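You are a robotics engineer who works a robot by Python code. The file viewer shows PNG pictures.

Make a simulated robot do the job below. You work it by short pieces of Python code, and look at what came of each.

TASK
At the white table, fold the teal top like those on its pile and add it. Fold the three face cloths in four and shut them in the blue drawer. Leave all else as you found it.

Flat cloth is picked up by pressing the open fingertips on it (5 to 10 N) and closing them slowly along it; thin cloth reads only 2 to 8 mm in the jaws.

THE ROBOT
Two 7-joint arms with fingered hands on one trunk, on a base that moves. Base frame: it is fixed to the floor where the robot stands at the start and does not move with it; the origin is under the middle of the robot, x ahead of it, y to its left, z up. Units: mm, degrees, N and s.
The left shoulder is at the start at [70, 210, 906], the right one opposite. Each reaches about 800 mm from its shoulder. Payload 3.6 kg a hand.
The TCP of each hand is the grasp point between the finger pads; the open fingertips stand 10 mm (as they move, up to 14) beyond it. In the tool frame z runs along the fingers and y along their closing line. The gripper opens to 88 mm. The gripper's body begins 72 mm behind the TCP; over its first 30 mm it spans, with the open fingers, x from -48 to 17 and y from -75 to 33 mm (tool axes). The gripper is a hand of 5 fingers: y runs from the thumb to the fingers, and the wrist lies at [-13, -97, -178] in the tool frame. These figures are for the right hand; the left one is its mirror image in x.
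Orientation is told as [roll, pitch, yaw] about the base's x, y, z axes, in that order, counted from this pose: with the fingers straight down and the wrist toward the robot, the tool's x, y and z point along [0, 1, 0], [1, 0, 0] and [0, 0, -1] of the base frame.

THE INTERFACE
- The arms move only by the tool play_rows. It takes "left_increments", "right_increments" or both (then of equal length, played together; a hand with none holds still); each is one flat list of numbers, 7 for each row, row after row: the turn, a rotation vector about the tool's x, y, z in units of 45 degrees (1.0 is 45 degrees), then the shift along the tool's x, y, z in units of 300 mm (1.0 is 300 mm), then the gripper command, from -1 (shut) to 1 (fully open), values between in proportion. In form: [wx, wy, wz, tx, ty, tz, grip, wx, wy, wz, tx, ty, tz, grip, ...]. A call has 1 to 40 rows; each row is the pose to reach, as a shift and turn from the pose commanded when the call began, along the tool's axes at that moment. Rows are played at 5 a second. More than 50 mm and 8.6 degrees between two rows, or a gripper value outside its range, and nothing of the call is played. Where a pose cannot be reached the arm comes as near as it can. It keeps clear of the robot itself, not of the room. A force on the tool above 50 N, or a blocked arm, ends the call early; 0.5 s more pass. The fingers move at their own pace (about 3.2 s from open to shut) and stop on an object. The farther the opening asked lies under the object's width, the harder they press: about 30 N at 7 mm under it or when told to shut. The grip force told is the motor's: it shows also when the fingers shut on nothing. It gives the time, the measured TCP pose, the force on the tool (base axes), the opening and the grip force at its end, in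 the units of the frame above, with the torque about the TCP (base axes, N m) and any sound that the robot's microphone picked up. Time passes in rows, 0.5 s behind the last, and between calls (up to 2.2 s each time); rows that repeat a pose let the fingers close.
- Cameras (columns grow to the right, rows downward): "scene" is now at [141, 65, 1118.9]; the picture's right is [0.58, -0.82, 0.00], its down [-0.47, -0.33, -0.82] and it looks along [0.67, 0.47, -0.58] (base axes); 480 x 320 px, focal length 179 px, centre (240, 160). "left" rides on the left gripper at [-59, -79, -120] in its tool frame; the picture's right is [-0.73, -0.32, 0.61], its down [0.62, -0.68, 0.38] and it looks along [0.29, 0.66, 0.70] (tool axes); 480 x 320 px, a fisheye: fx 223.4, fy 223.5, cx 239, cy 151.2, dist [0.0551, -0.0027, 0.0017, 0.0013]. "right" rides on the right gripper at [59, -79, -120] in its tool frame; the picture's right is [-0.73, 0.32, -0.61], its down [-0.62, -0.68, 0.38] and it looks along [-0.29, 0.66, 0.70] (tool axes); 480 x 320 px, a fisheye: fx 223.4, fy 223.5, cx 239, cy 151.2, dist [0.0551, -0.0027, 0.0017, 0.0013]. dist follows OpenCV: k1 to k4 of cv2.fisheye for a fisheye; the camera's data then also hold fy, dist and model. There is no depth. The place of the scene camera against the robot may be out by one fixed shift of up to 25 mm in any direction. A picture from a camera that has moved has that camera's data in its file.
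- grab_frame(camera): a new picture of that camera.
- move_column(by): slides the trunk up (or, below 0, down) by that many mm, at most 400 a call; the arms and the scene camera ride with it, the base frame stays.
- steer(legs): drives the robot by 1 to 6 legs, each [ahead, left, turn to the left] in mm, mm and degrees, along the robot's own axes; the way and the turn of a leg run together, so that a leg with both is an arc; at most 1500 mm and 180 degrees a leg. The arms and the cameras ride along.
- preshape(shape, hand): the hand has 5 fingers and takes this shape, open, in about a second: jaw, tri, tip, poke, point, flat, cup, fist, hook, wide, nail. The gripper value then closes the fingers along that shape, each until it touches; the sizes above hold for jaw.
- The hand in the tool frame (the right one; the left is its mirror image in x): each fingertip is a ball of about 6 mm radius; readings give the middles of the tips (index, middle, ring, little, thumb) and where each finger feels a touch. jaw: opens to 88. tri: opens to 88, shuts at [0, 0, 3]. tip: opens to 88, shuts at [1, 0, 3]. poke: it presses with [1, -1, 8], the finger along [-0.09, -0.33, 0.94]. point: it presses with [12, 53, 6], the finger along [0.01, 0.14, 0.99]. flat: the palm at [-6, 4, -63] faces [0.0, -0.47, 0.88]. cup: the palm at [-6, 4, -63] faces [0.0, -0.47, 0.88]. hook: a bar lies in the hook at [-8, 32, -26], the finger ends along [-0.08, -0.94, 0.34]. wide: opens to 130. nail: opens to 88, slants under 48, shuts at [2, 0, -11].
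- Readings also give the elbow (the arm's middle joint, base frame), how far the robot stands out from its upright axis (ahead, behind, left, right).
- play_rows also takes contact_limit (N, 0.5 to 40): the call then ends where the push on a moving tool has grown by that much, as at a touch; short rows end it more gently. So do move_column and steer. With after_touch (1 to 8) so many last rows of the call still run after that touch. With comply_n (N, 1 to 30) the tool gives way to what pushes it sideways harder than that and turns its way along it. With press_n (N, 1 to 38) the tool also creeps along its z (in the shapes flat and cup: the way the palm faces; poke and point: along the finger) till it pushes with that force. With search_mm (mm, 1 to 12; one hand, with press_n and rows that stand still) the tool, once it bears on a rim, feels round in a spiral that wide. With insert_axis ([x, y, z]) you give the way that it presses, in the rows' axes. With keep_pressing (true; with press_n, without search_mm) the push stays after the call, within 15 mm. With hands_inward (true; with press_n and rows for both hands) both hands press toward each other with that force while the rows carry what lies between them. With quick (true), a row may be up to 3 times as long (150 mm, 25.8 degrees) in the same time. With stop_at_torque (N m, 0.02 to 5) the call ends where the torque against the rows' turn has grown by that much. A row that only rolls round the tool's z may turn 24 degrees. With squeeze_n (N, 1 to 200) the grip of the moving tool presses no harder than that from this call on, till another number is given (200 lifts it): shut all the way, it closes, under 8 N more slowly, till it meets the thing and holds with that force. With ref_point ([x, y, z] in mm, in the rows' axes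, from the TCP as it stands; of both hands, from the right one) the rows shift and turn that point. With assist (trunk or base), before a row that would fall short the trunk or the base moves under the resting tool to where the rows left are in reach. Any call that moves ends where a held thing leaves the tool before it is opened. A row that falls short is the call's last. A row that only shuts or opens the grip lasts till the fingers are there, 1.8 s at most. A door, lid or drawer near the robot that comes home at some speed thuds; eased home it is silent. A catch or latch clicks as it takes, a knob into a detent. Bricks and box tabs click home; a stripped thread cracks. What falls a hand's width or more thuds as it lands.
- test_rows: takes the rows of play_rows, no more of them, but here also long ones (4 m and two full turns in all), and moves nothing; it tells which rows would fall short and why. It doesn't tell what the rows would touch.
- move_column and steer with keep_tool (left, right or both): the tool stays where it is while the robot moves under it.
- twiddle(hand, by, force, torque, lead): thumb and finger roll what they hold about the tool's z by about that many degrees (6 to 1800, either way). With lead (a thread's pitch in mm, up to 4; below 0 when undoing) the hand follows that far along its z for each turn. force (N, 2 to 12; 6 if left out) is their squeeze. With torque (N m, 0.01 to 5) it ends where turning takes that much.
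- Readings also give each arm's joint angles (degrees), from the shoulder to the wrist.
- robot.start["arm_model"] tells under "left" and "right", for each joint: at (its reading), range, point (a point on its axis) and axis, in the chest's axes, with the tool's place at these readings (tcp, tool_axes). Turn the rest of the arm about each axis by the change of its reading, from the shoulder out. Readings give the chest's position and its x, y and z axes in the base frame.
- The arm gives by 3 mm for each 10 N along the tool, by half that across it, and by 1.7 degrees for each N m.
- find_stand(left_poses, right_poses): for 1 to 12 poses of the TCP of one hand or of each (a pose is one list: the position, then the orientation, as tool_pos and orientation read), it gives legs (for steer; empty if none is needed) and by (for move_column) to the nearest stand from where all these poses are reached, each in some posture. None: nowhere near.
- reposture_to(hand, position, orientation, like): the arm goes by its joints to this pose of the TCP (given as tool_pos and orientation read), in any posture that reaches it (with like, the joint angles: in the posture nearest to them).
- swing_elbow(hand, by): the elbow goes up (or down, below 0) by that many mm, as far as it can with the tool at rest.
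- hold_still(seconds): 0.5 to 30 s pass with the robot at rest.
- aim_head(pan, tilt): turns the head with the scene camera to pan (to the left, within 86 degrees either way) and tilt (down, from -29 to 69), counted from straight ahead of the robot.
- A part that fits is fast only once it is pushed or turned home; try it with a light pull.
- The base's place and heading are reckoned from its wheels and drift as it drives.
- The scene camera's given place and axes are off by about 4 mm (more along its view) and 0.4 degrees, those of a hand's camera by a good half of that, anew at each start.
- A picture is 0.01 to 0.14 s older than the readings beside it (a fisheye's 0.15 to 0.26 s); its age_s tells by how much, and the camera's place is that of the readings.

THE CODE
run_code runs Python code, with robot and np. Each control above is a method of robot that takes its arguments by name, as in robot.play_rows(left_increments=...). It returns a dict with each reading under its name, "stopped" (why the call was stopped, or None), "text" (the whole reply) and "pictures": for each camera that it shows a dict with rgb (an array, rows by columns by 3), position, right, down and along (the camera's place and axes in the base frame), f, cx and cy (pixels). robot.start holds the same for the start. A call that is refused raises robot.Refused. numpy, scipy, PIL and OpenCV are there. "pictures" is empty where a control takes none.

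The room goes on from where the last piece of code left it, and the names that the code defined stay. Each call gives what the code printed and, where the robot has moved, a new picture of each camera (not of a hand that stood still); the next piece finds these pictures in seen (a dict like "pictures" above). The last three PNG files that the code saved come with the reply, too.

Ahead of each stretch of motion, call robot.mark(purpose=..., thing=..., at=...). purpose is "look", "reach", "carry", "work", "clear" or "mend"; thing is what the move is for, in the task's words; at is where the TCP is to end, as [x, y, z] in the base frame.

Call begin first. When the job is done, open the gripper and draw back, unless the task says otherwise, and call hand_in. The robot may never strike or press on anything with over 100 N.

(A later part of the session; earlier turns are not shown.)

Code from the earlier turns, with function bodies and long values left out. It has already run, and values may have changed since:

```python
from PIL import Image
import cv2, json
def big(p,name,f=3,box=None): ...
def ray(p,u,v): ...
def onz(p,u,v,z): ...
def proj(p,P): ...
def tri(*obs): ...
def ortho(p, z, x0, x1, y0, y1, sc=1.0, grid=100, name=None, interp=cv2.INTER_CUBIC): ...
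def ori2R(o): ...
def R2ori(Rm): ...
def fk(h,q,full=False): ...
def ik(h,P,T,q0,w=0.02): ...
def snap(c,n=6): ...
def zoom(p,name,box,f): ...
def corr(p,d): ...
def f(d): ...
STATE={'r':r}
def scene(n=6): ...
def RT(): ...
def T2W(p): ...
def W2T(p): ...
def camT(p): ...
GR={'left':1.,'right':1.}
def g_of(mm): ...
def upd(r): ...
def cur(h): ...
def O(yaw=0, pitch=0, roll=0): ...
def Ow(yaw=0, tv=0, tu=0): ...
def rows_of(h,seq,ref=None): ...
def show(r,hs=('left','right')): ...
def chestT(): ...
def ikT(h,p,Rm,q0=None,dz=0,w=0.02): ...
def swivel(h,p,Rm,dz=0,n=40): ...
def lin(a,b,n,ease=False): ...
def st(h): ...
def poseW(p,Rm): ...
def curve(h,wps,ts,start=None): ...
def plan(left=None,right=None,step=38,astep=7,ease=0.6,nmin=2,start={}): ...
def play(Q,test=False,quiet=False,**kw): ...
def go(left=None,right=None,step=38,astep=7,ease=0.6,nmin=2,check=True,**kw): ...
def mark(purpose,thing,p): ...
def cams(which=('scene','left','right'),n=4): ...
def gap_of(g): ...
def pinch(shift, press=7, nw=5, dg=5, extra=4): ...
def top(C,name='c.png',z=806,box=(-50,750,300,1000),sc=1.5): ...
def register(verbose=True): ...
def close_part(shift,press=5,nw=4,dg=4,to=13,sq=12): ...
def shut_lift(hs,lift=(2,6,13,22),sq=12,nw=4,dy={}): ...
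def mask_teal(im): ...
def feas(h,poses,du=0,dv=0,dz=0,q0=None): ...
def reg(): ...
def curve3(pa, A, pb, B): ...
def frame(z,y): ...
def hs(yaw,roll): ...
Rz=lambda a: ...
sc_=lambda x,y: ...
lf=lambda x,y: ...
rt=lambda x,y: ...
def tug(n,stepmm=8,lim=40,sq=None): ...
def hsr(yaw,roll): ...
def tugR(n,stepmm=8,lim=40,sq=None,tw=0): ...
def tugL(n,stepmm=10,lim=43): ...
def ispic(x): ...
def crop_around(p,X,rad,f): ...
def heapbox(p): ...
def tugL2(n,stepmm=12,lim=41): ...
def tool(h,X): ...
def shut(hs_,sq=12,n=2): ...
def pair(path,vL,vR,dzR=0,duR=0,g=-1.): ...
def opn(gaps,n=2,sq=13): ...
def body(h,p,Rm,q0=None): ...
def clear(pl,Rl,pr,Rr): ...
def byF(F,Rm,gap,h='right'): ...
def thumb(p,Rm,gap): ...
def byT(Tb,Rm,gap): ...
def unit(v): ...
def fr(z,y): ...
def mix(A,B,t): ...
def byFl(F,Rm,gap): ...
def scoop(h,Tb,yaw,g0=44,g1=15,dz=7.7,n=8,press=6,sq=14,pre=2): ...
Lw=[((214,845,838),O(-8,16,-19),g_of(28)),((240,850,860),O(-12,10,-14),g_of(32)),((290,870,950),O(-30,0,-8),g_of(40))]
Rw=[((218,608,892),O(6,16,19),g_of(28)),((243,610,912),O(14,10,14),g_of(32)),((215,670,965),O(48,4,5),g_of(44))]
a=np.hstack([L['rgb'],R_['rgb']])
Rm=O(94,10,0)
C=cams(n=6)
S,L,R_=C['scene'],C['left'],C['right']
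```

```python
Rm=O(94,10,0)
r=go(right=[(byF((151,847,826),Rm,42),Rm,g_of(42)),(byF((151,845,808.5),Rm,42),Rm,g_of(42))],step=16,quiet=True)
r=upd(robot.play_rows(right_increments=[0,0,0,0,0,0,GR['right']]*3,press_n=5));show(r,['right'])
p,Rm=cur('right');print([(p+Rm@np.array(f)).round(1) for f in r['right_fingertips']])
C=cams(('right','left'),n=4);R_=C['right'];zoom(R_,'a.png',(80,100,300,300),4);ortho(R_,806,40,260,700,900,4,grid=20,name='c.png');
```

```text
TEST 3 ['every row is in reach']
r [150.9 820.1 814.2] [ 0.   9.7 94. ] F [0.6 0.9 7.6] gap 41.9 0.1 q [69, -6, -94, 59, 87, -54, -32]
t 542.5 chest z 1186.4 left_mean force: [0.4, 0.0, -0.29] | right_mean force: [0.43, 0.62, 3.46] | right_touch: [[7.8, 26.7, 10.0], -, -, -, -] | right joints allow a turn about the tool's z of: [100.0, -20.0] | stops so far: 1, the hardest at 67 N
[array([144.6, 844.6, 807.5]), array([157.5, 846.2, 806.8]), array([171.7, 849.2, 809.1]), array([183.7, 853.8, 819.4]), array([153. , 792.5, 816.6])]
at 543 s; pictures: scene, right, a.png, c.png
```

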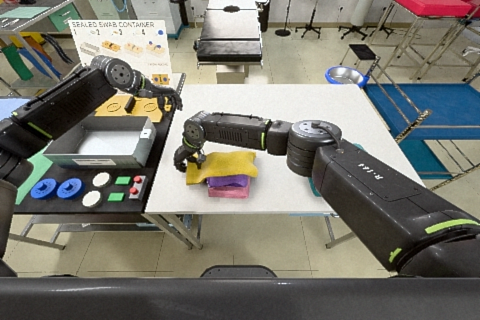

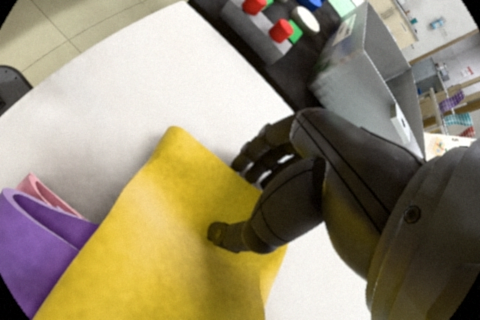

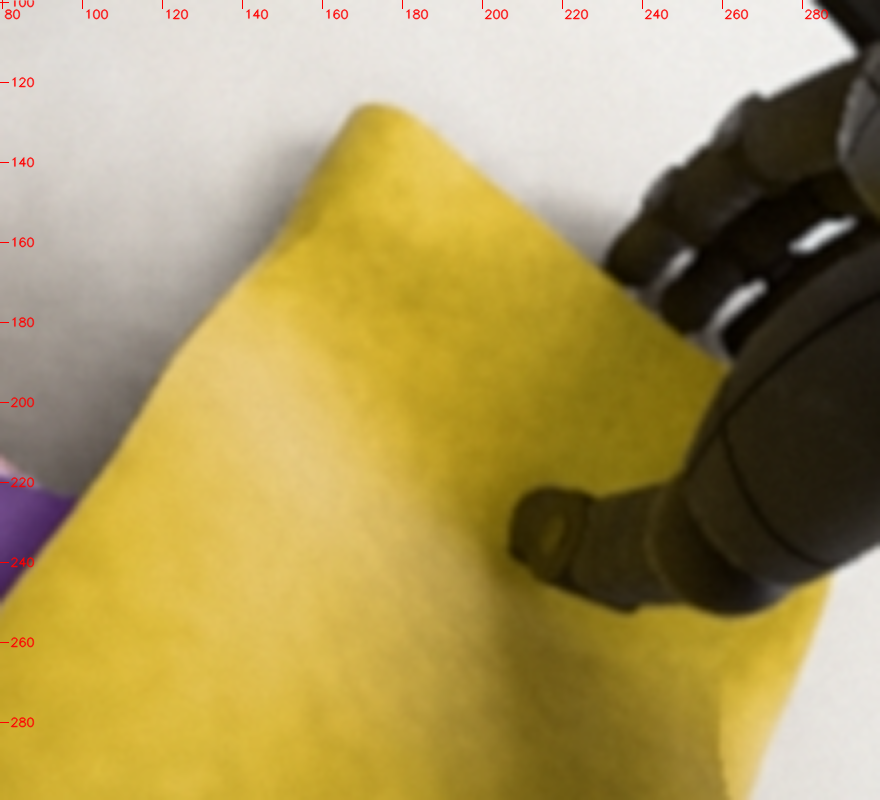

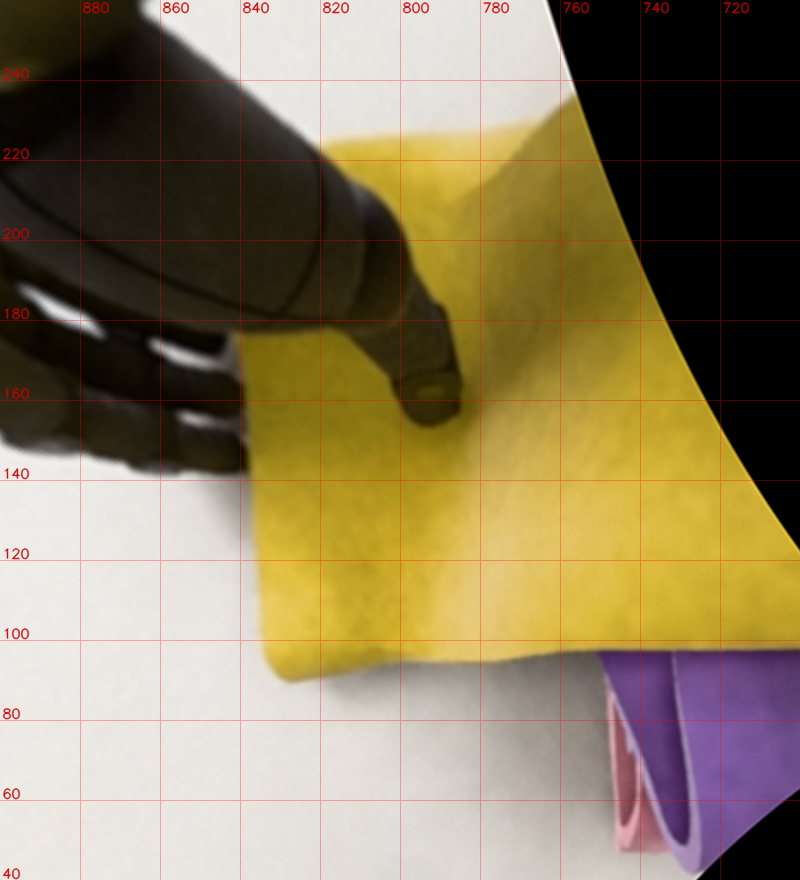

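```python
r=scoop('right',(153,792.5,814.6),94,g0=42,g1=15)
C=cams(n=4);zoom(C['right'],'a.png',(80,100,300,300),4);zoom(C['left'],'b.png',(340,120,480,320),5);zoom(C['scene'],'s.png',(165,130,235,195),12);
```

```text
r [152.1 805.9 811.9] [-0.2 16.8 93.8] F [-0.3  1.7  4.9] gap 13.7 2.4 q [71, -8, -96, 58, 85, -59, -29]
t 545.4 chest z 1186.3 right_touch: [[7.9, 11.1, 9.9], -, -, -, -] | right joints allow a turn about the tool's z of: [90.0, -20.0] | stops so far: 1, the hardest at 67 N
[array([147.1, 815.1, 806.6]), array([160.3, 817.4, 806.3]), array([175.1, 816.4, 809.7]), array([187.8, 822.3, 818.6]), array([152.1, 798. , 813.3])] [[7.9, 11.1, 9.9], None, None, None, None]
at 545 s; pictures: scene, right, a.png, b.png, s.png
```

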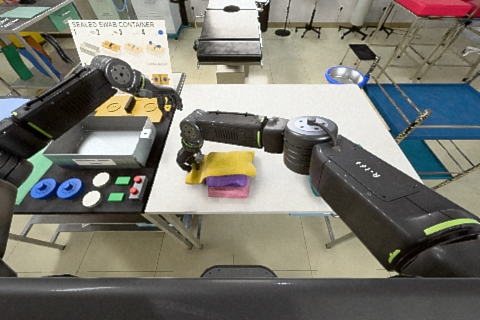

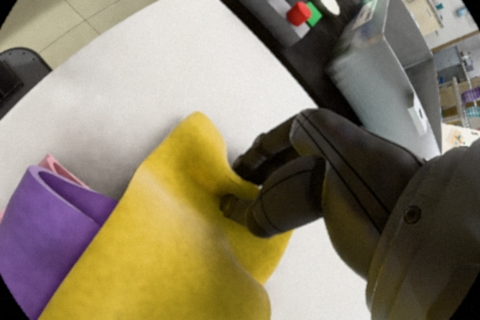

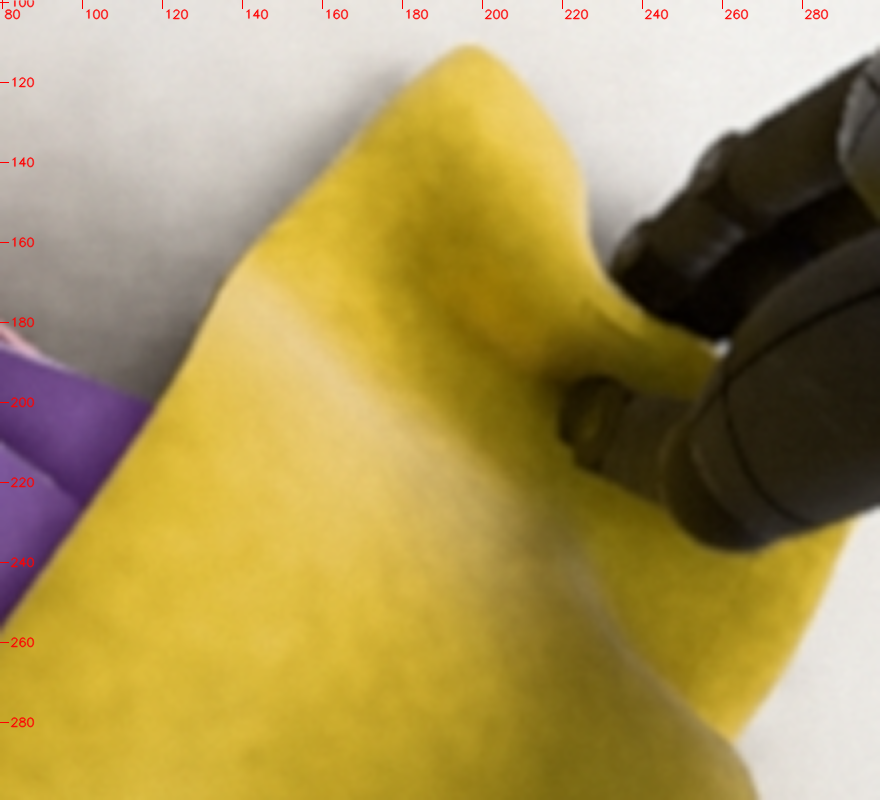

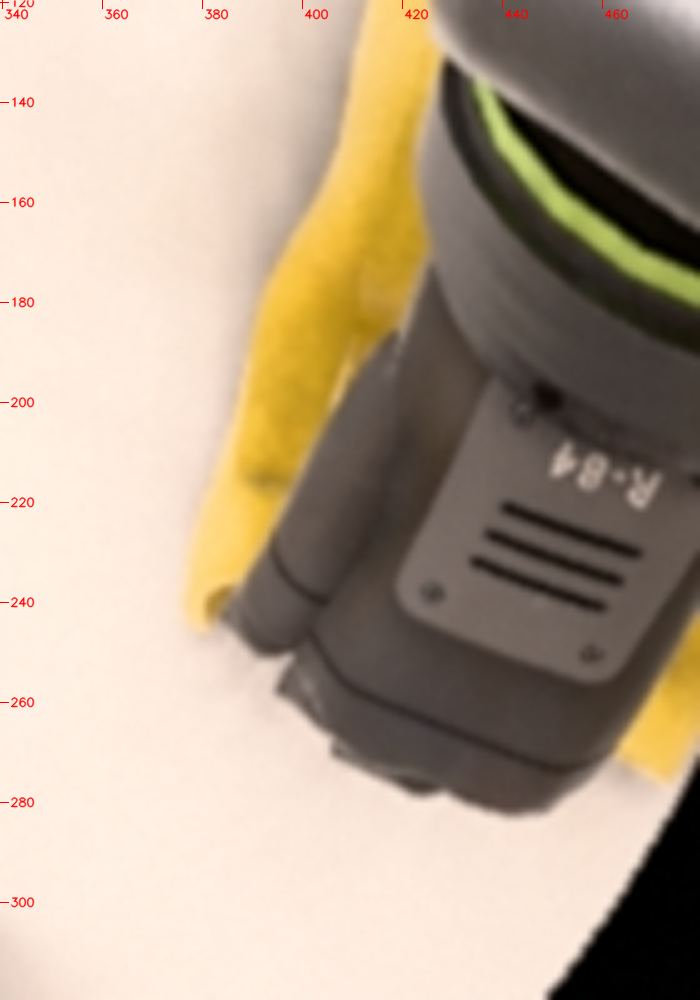

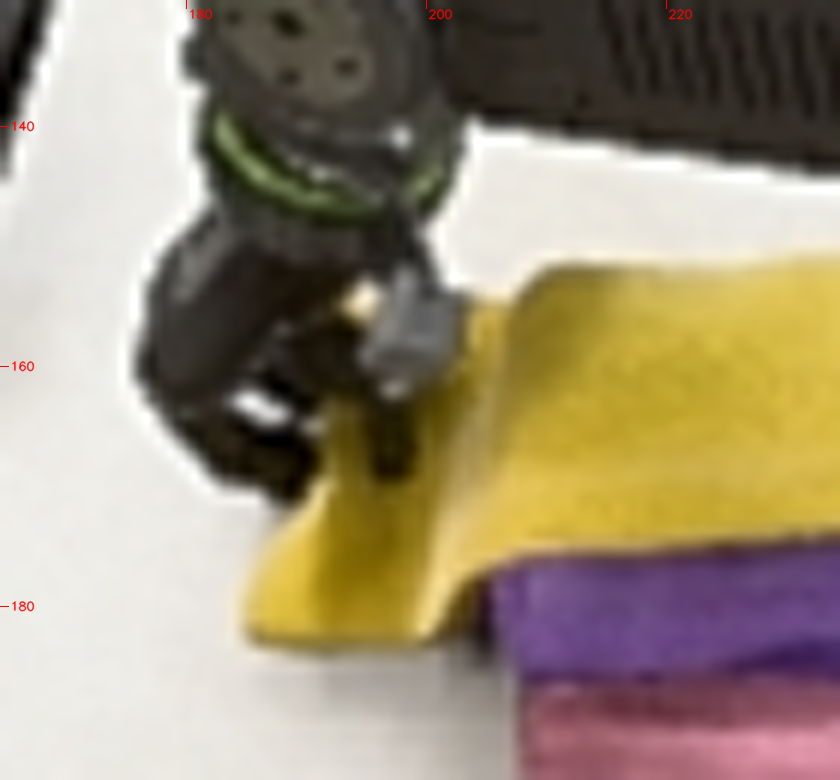

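```python
r=shut_lift(['right'],lift=(2,7,15,26),sq=14,nw=3)
mark('work','yellow face cloth',(155,640,905))
r=go(right=[((152,805,880),O(93,8,0),-1),((152,772,935),O(91,-4,0),-1)],step=22)
C=cams(n=6);S,L,R_=C['scene'],C['left'],C['right']
a=np.hstack([L['rgb'],R_['rgb']]);Image.fromarray(cv2.resize(a,None,fx=1.9,fy=1.9,interpolation=cv2.INTER_CUBIC)).save('h.png')
zoom(S,'s.png',(165,115,275,205),9);
```

```text
r [151.4 811.9 834.3] [-0.2 17.  93.8] F [ 0.   0.  -1.5] gap 9.9 13.8 q [71, -8, -92, 59, 82, -63, -27]
t 547.6 chest z 1186.7 right joints allow a turn about the tool's z of: [90.0, -20.0] | stops so far: 1, the hardest at 67 N
[[5.5, 10.1, 2.6], [-9.1, 10.2, 2.0], [-23.1, 6.8, 1.8], [-36.2, 8.1, -10.3], [1.3, -5.9, 0.6]]
TEST 6 ['every row is in reach']
r [152.4 772.  935.1] [ 0.3 -3.9 91.4] F [ 1.   0.5 -1.4] gap 9.9 13.7 q [71, 14, -80, 87, 87, -56, -24]
t 549.6 chest z 1187.4 right joints allow a turn about the tool's z of: [140.0, -60.0] | stops so far: 1, the hardest at 67 N
at 550 s; pictures: scene, right, h.png, s.png
```

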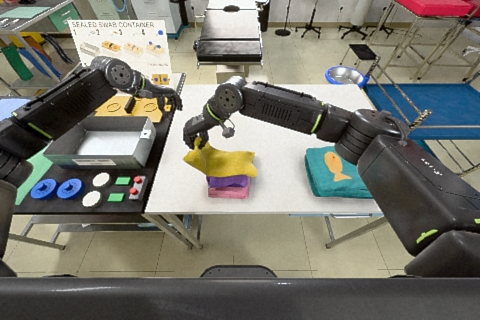

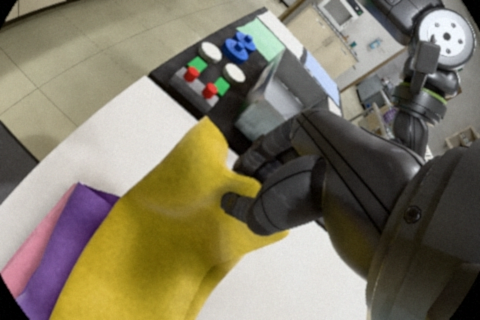

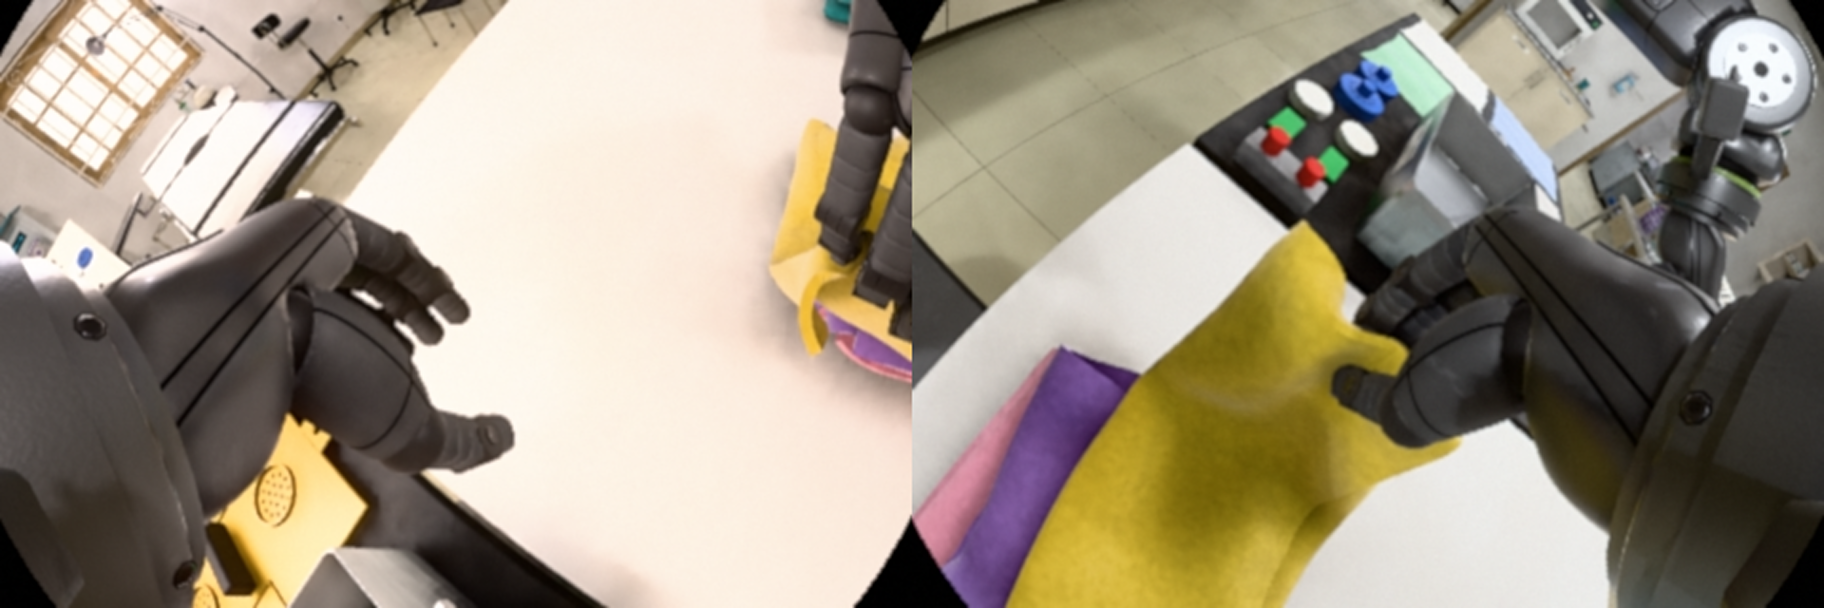

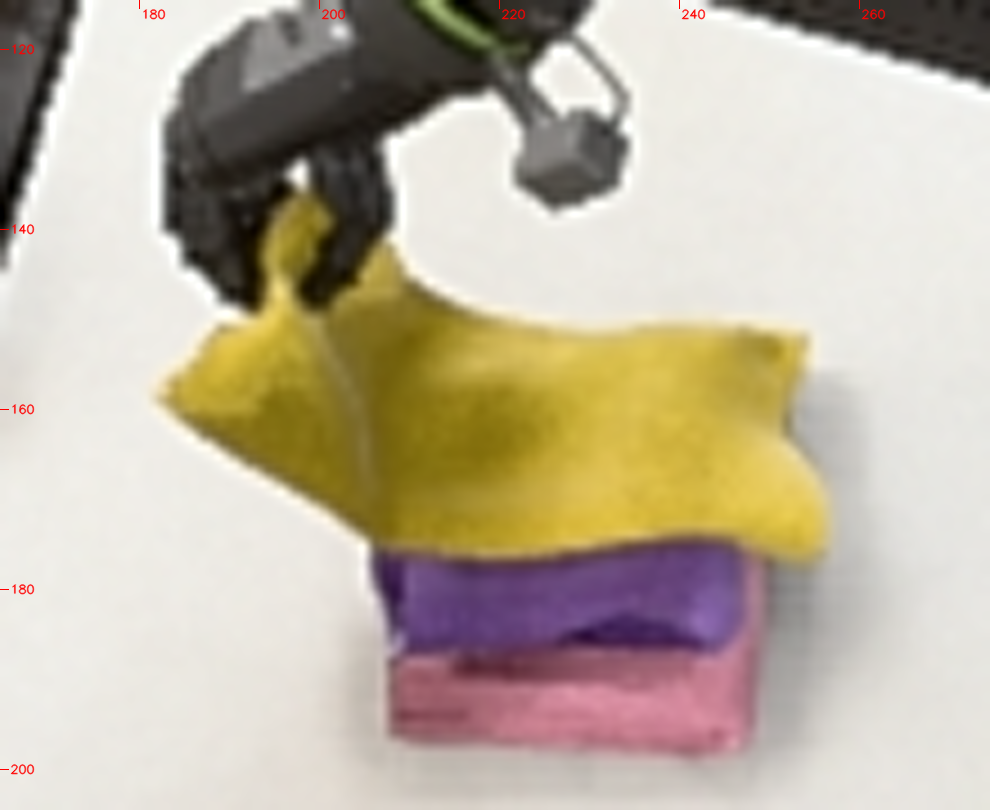

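```python
r=go(right=[((153,725,962),O(88,-15,0),-1),((153,672,950),O(85,-27,0),-1),((153,634,908),O(85,-38,0),-1)],step=24)
C=cams(n=6);S,L,R_=C['scene'],C['left'],C['right']
a=np.hstack([L['rgb'],R_['rgb']]);Image.fromarray(cv2.resize(a,None,fx=1.9,fy=1.9,interpolation=cv2.INTER_CUBIC)).save('h.png')
zoom(S,'s.png',(185,115,295,205),9);
```

```text
TEST 8 ['every row is in reach']
r [153.1 633.4 907.4] [ -0.4 -38.2  85.1] F [ 0.9  0.5 -1.5] gap 8.8 14.2 q [38, 40, -55, 97, 120, -43, -72]
t 551.7 chest z 1186.0 right joints allow a turn about the tool's z of: [20.0, -130.0] | stops so far: 1, the hardest at 67 N
at 552 s; pictures: scene, right, h.png, s.png
```

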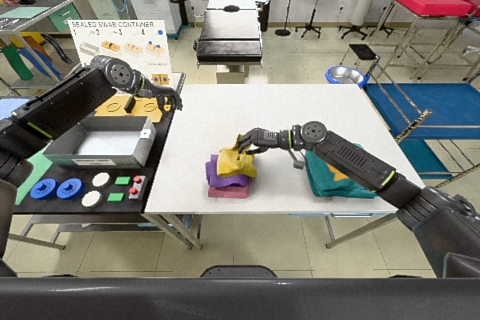

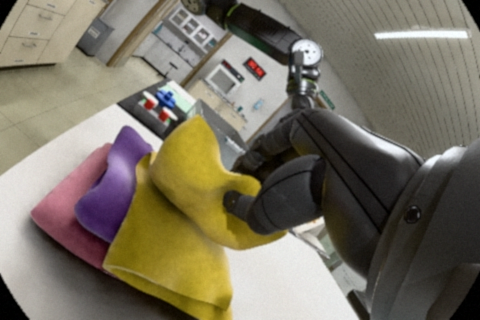

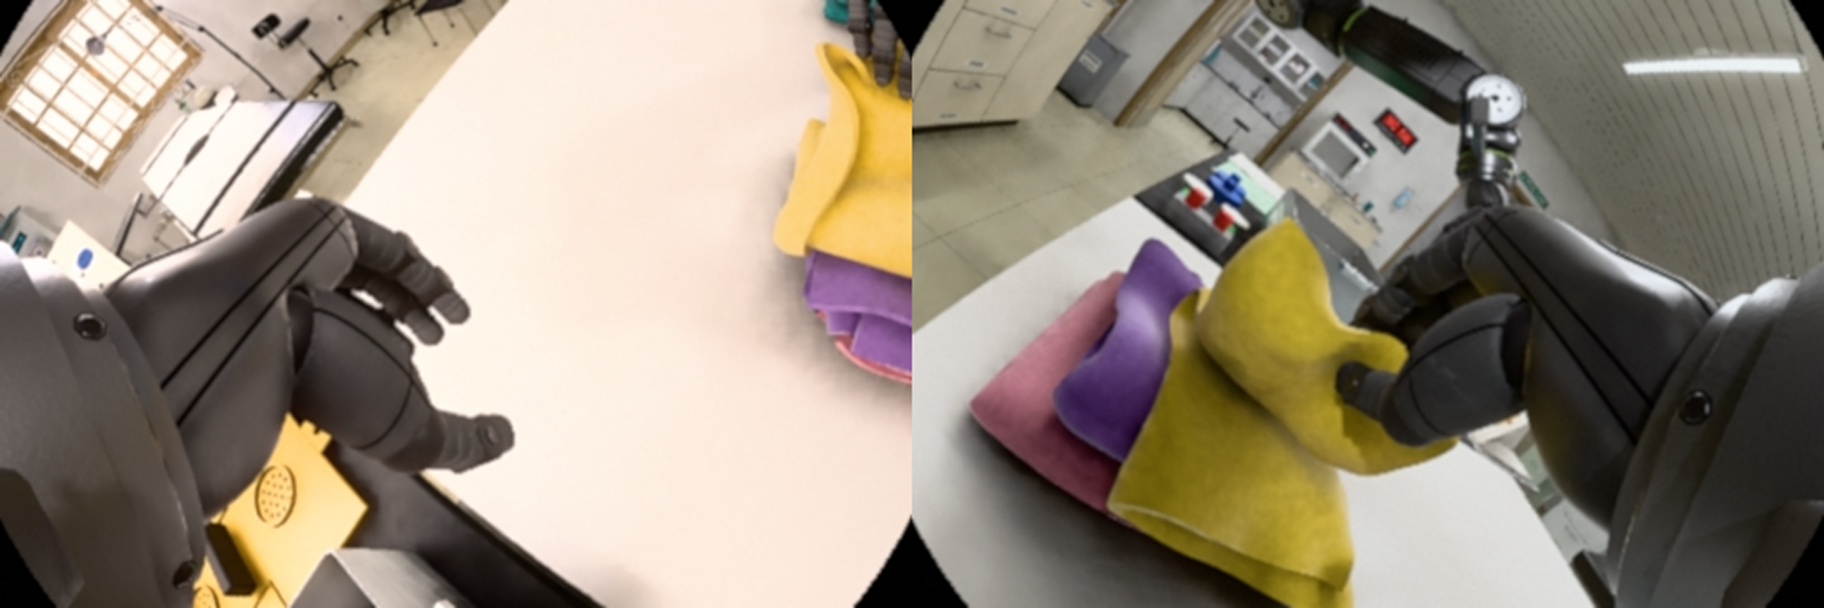

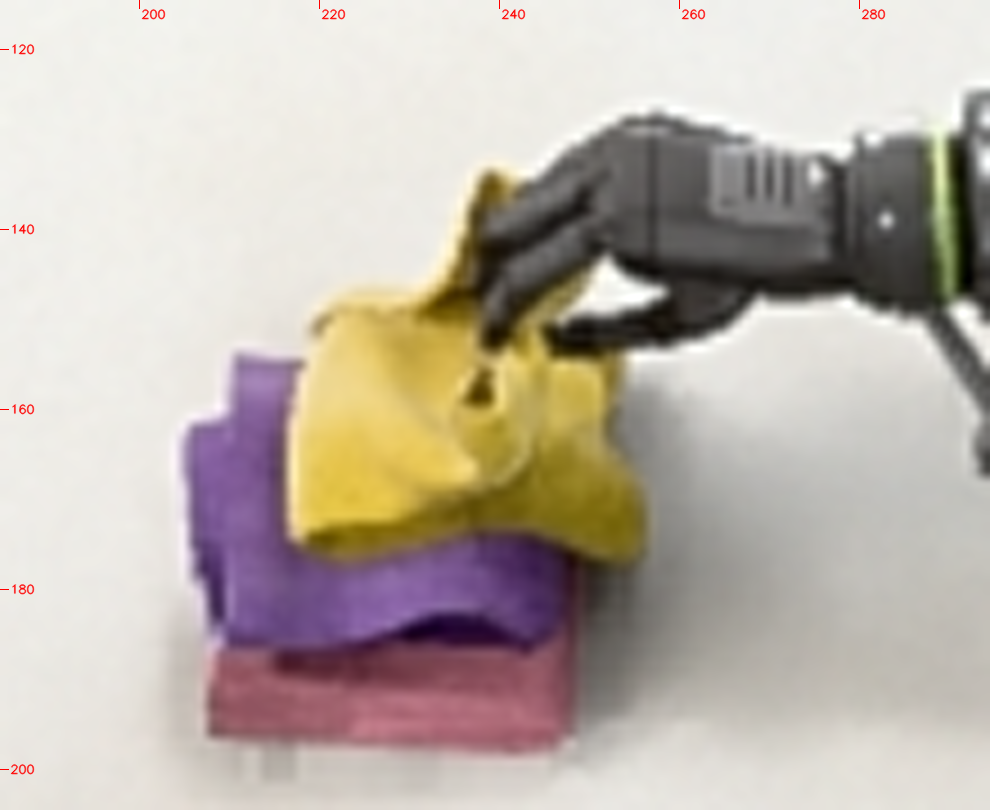

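```python
print(W2T(STATE['r']['right_elbow']))
mark('clear','yellow face cloth',(150,520,955))
r=go(right=[((153,630,900),O(85,-38,0),-1)],step=8,check=False,quiet=True)
opn({'right':26},n=1)
r=go(right=[((153,600,899),O(85,-38,0),g_of(28)),((152,562,908),O(84,-32,0),g_of(32)),((150,525,955),O(70,-14,0),g_of(44))],step=22)
C=cams(n=8);S,L,R_=C['scene'],C['left'],C['right']
a=np.hstack([L['rgb'],R_['rgb']]);Image.fromarray(cv2.resize(a,None,fx=1.9,fy=1.9,interpolation=cv2.INTER_CUBIC)).save('h.png')
zoom(S,'s.png',(185,115,295,205),9);zoom(R_,'a.png',(30,80,250,260),4.5);
```

```text
[ -78.2  258.3 1002. ]
right 23.8 [[4.6, 19.6, 4.5], [-10.1, 18.7, 3.3], [-23.0, 19.2, 0.0], [-36.3, 21.3, -9.8], [-0.3, -19.9, 2.4]]
TEST 7 ['every row is in reach']
r [150.9 524.3 955.2] [ -0.1 -14.   69.9] F [ 1.1  0.4 -1.3] gap 42.7 0.0 q [54, 60, -62, 115, 94, -46, -28]
t 555.6 chest z 1186.7 right joints allow a turn about the tool's z of: [80.0, -150.0] | stops so far: 1, the hardest at 67 N
at 556 s; pictures: scene, right, h.png, s.png, a.png
```

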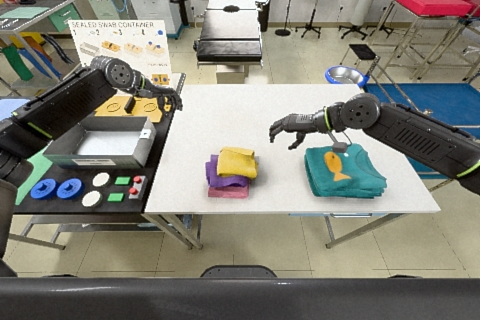

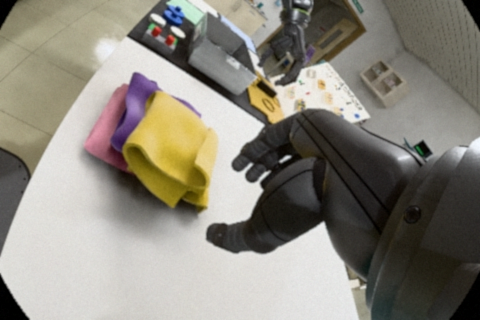

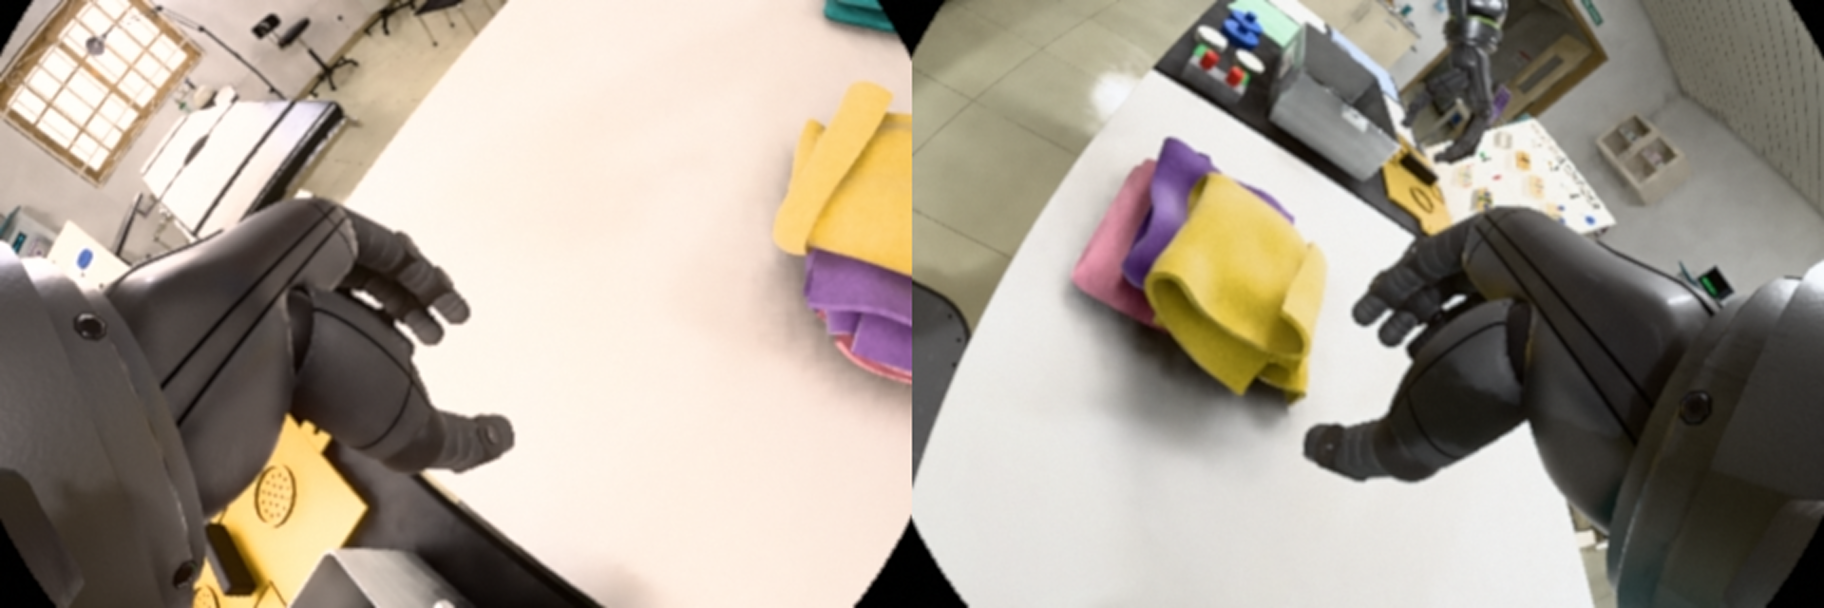

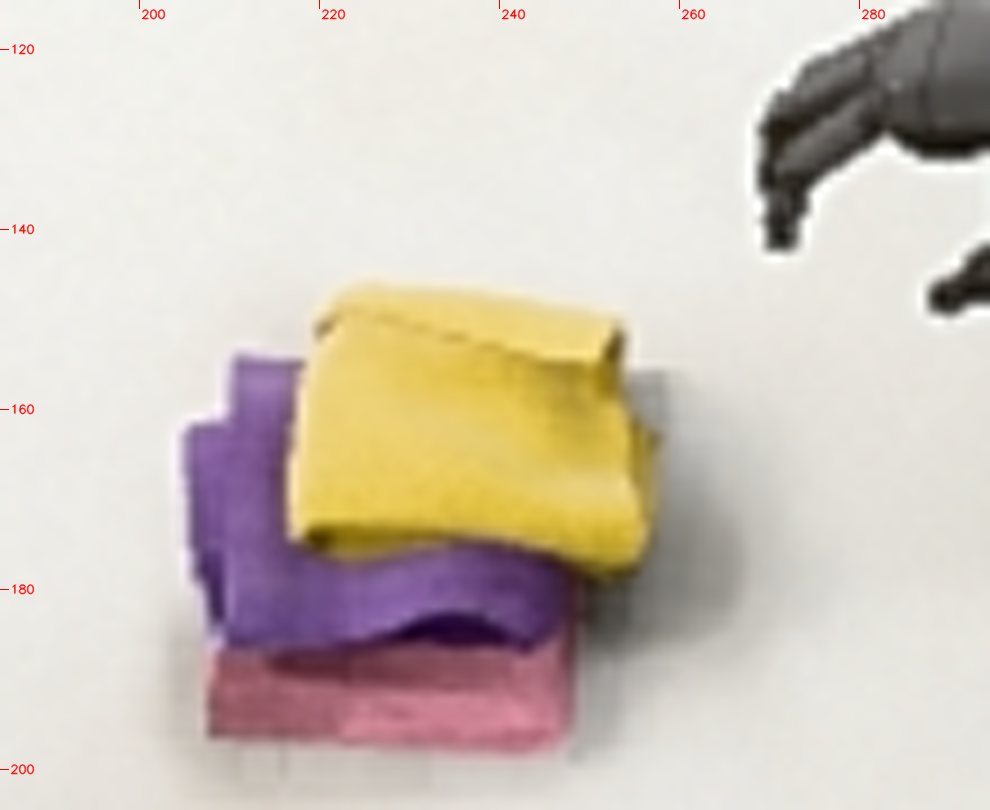

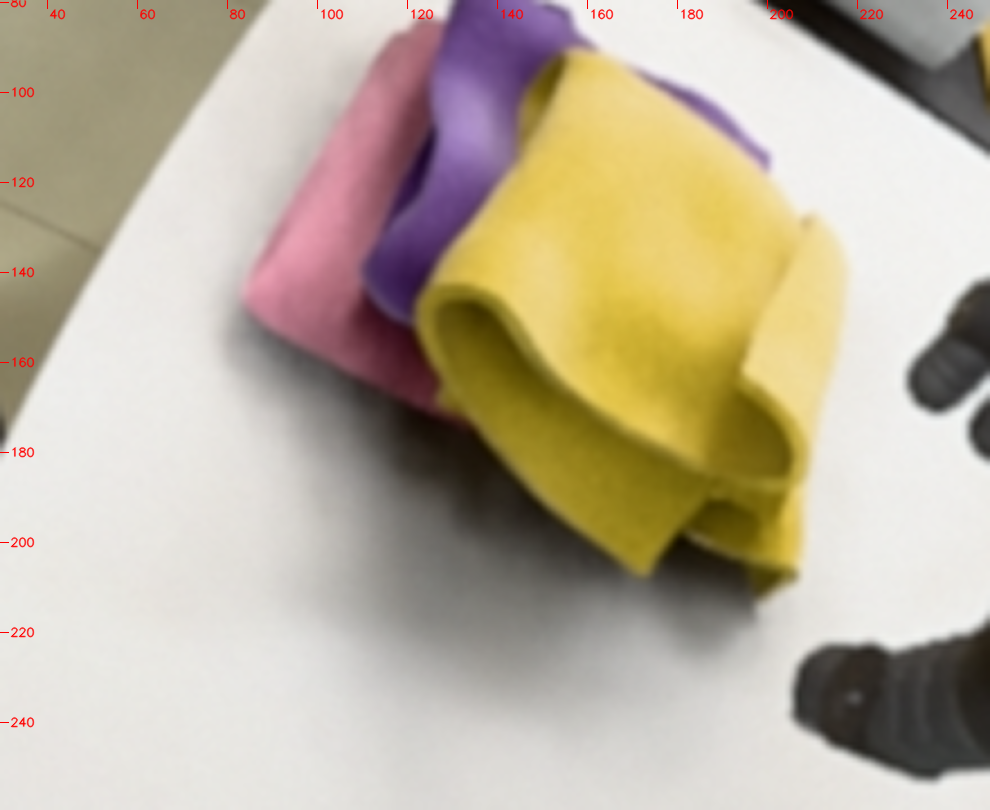

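```python
print('flap corner',tri((R_,195,163),(S,250,155),(L,468,50)))
print('inner corner',tri((R_,172,207),(S,258,163)))
print('flap left end',tri((R_,208,129),(S,220,151)),tri((R_,208,129),(L,424,132)))
print('hinge right',tri((R_,207,182),(S,253.5,150.5),(L,450,44)))
print('fold right',tri((R_,123,150),(S,255,176.5)),'fold left top',tri((R_,156,91),(S,218,172)))
print('C3',tri((R_,206,207),(L,429,63)))
def onv(p,x,y,v): o,d=ray(p,x,y);return o+d*(v-o[1])/d[1]
A=np.array([onv(R_,*q,595) for q in [(123,150),(127,144),(137,146),(150,163),(163,175),(185,186),(203,187),(208,178),(203,168),(195,163)]]);print(A.round(),np.linalg.norm(np.diff(A,axis=0),axis=1).sum())
B=np.array([onv(R_,*q,590) for q in [(123,150),(126,162),(135,177),(150,193),(172,207)]]);print(B.round(),np.linalg.norm(np.diff(B,axis=0),axis=1).sum())
zoom(L,'b.png',(390,30,480,210),5);
```

```text
flap corner (array([166.7, 607.4, 878.9]), [1.8, 1.5, 0.8])
inner corner (array([173.3, 576.2, 819.7]), [0.0, 0.0])
flap left end (array([206.4, 714.4, 849.6]), [1.9, 1.9]) (array([204., 717., 849.]), [4.9, 4.9])
hinge right (array([189.5, 593.9, 872.5]), [1.7, 1.5, 1.2])
fold right (array([ 88.4, 593.6, 867.3]), [1.0, 1.0]) fold left top (array([103.6, 711.5, 868.4]), [0.6, 0.6])
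C3 (array([215.9, 586.1, 829.6]), [2.9, 2.9])
[[ 88. 595. 865.]
 [ 88. 595. 876.]
 [ 98. 595. 879.]
 [121. 595. 862.]
 [143. 595. 851.]
 [176. 595. 846.]
 [195. 595. 857.]
 [189. 595. 877.]
 [173. 595. 889.]
 [160. 595. 892.]] 183.76585719628073
[[ 87. 590. 871.]
 [ 96. 590. 854.]
 [115. 590. 834.]
 [144. 590. 812.]
 [185. 590. 795.]] 127.39987174560015
at 556 s; pictures: b.png
```

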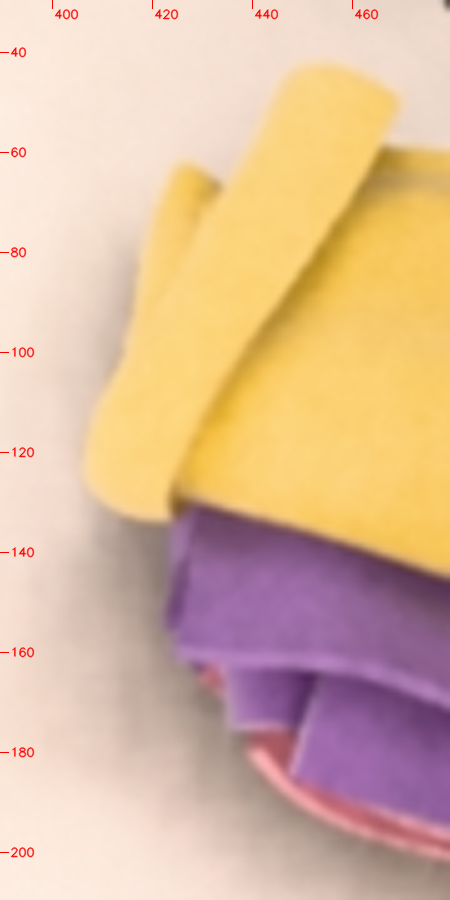

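```python
Cprev=C
for dv in (0,-40,-80):
    for Rm in (O(-90,45,0),O(-75,45,0),O(-60,45,0),O(-75,35,0)):
        print(dv,R2ori(Rm),feas('left',[((200,700,960),O(-60,10,0)),((175,560,900),O(-75,25,0)),((168,565,825),Rm),((168,575,865),Rm)],dv=dv)[2:])
print(clear((168,565,825),O(-75,45,0),(320,490,870),O(90,0,0)))
```

```text
0 [  0.  45. -90.] [(0, 0, 43, 2), (0, 0, 53, 2)]
0 [  0.  45. -75.] [(0, 0, 37, 2), (0, 0, 48, 2)]
0 [  0.  45. -60.] [(0, 0, 33, 2), (0, 0, 45, 2)]
0 [  0.  35. -75.] [(0, 0, 55, 2), (0, 0, 62, 2)]
-40 [  0.  45. -90.] [(0, 0, 56, 2), (0, 0, 64, 2)]
-40 [  0.  45. -75.] [(0, 0, 52, 2), (0, 0, 60, 2)]
-40 [  0.  45. -60.] [(0, 0, 49, 2), (0, 0, 57, 2)]
-40 [  0.  35. -75.] [(0, 0, 65, 2), (0, 0, 71, 2)]
-80 [  0.  45. -90.] [(0, 0, 66, 2), (0, 0, 72, 2)]
-80 [  0.  45. -75.] [(0, 0, 62, 2), (0, 0, 69, 2)]
-80 [  0.  45. -60.] [(0, 0, 59, 2), (0, 0, 66, 2)]
-80 [  0.  35. -75.] [(0, 0, 72, 2), (0, 0, 78, 2)]
(40, (10, 14), 0, 0, [76, -19, -108, 38, 90, -79, -16], [71, 17, -63, 28, 100, -79, -88], array([  44.,  376., 1098.]))
at 556 s; pictures: none, as the robot has not moved
```

```python
import inspect
C=cams()
zoom(C['scene'],'a.png',(0,0,480,320),2.5)
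zoom(C['left'],'b.png',(0,0,480,320),2.5)
zoom(C['right'],'c.png',(0,0,480,320),2.5)
print(cur('left'),cur('right'),chestT())
for c in C: print(c,C[c]['position'] if 'position' in C[c] else C[c].keys())
```

```text
(array([290.4, 870.1, 949.9]), array([[ 0.5,  0.9, -0.1],
       [ 0.9, -0.5, -0.1],
       [-0.1, -0. , -1. ]])) (array([150.9, 524.3, 955.2]), array([[-0.9,  0.3,  0.1],
       [ 0.3,  0.9,  0.2],
       [-0. ,  0.2, -1. ]])) (array([-314.2,  648.4, 1186.7]), array([[ 1., -0.,  0.],
       [ 0.,  1.,  0.],
       [-0.,  0.,  1.]]))
scene [-191.7  640.2 1358.4]
left [ 200.5  872.8 1076.9]
right [  59.4  444.2 1052.7]
at 556 s; pictures: a.png, b.png, c.png
```

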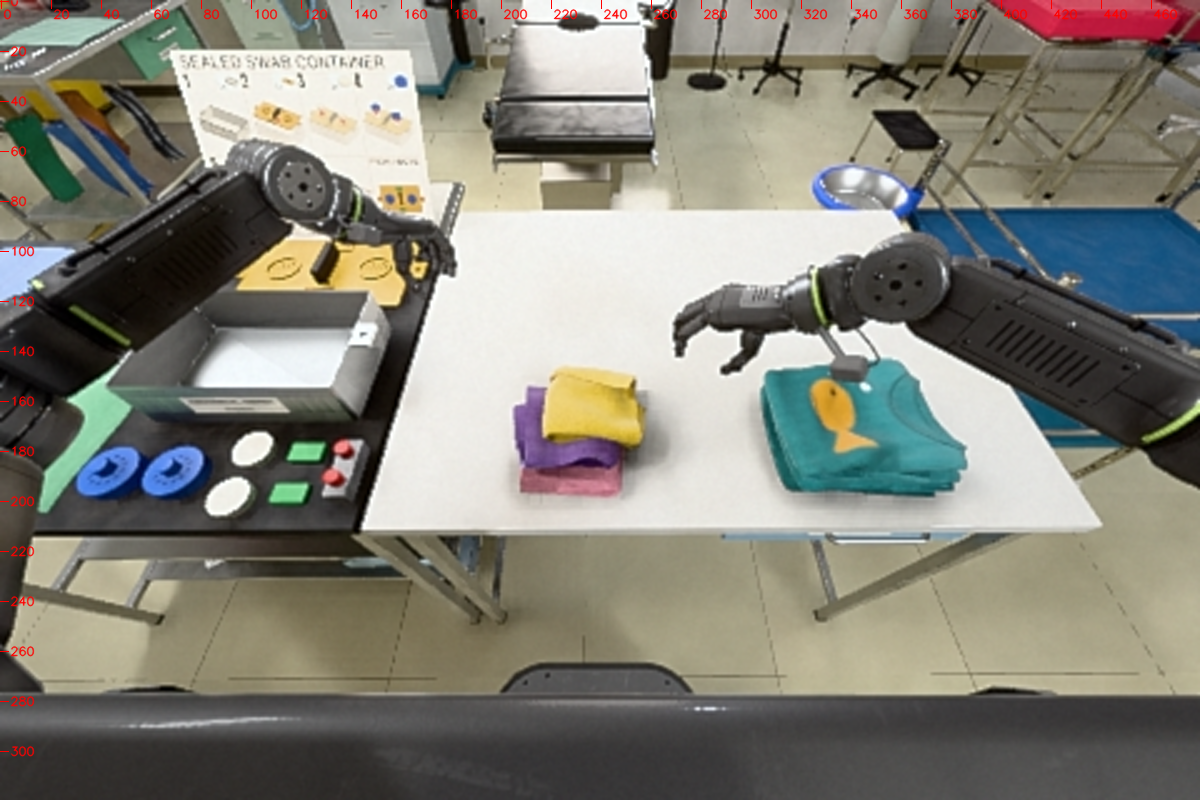

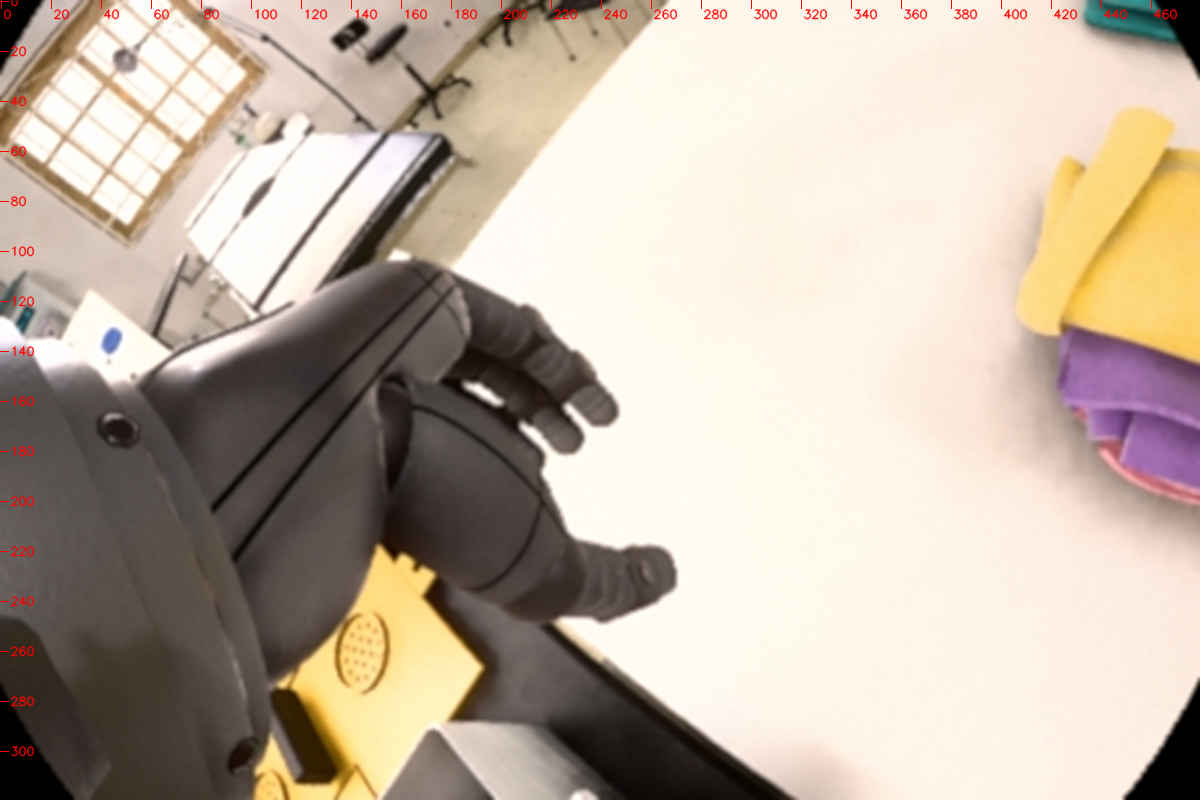

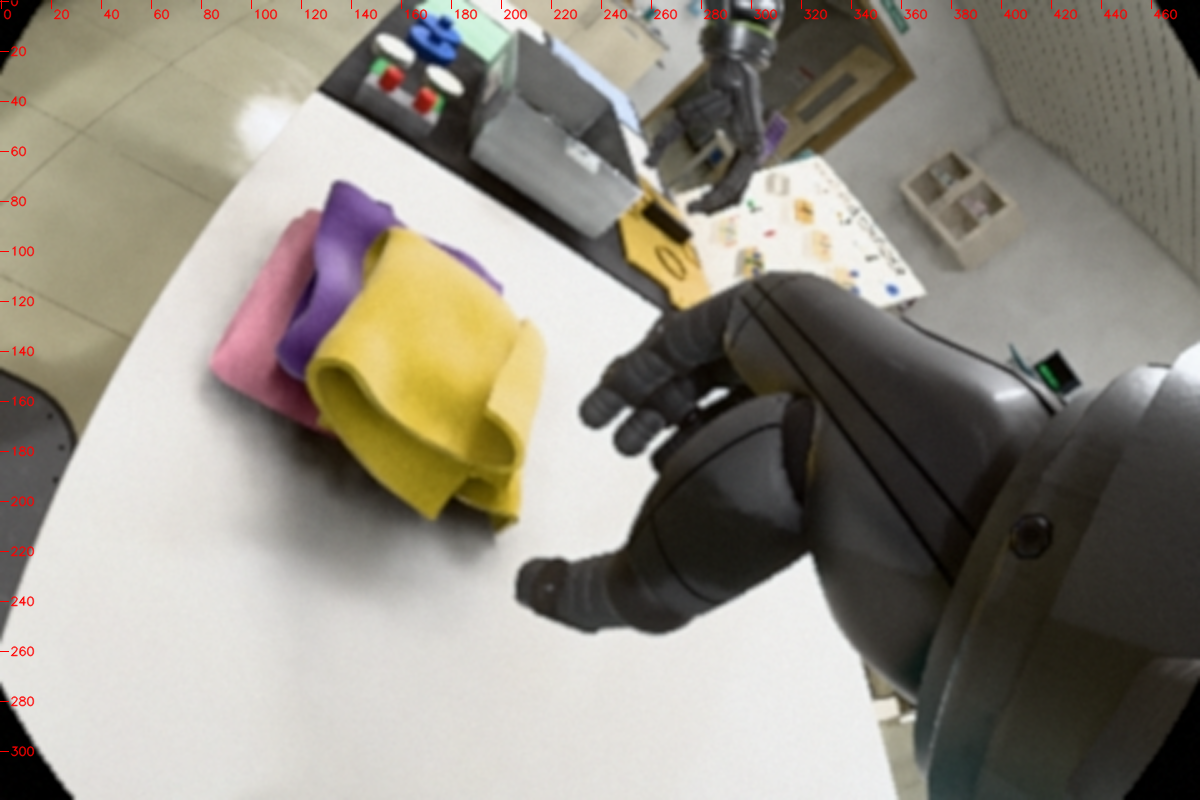

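```python
C=cams(n=8)
zoom(C['scene'],'a.png',(190,130,280,210),11)
zoom(C['right'],'b.png',(70,60,240,230),6)
zoom(C['left'],'c.png',(380,20,480,220),5)
```

```text
at 556 s; pictures: a.png, b.png, c.png
```

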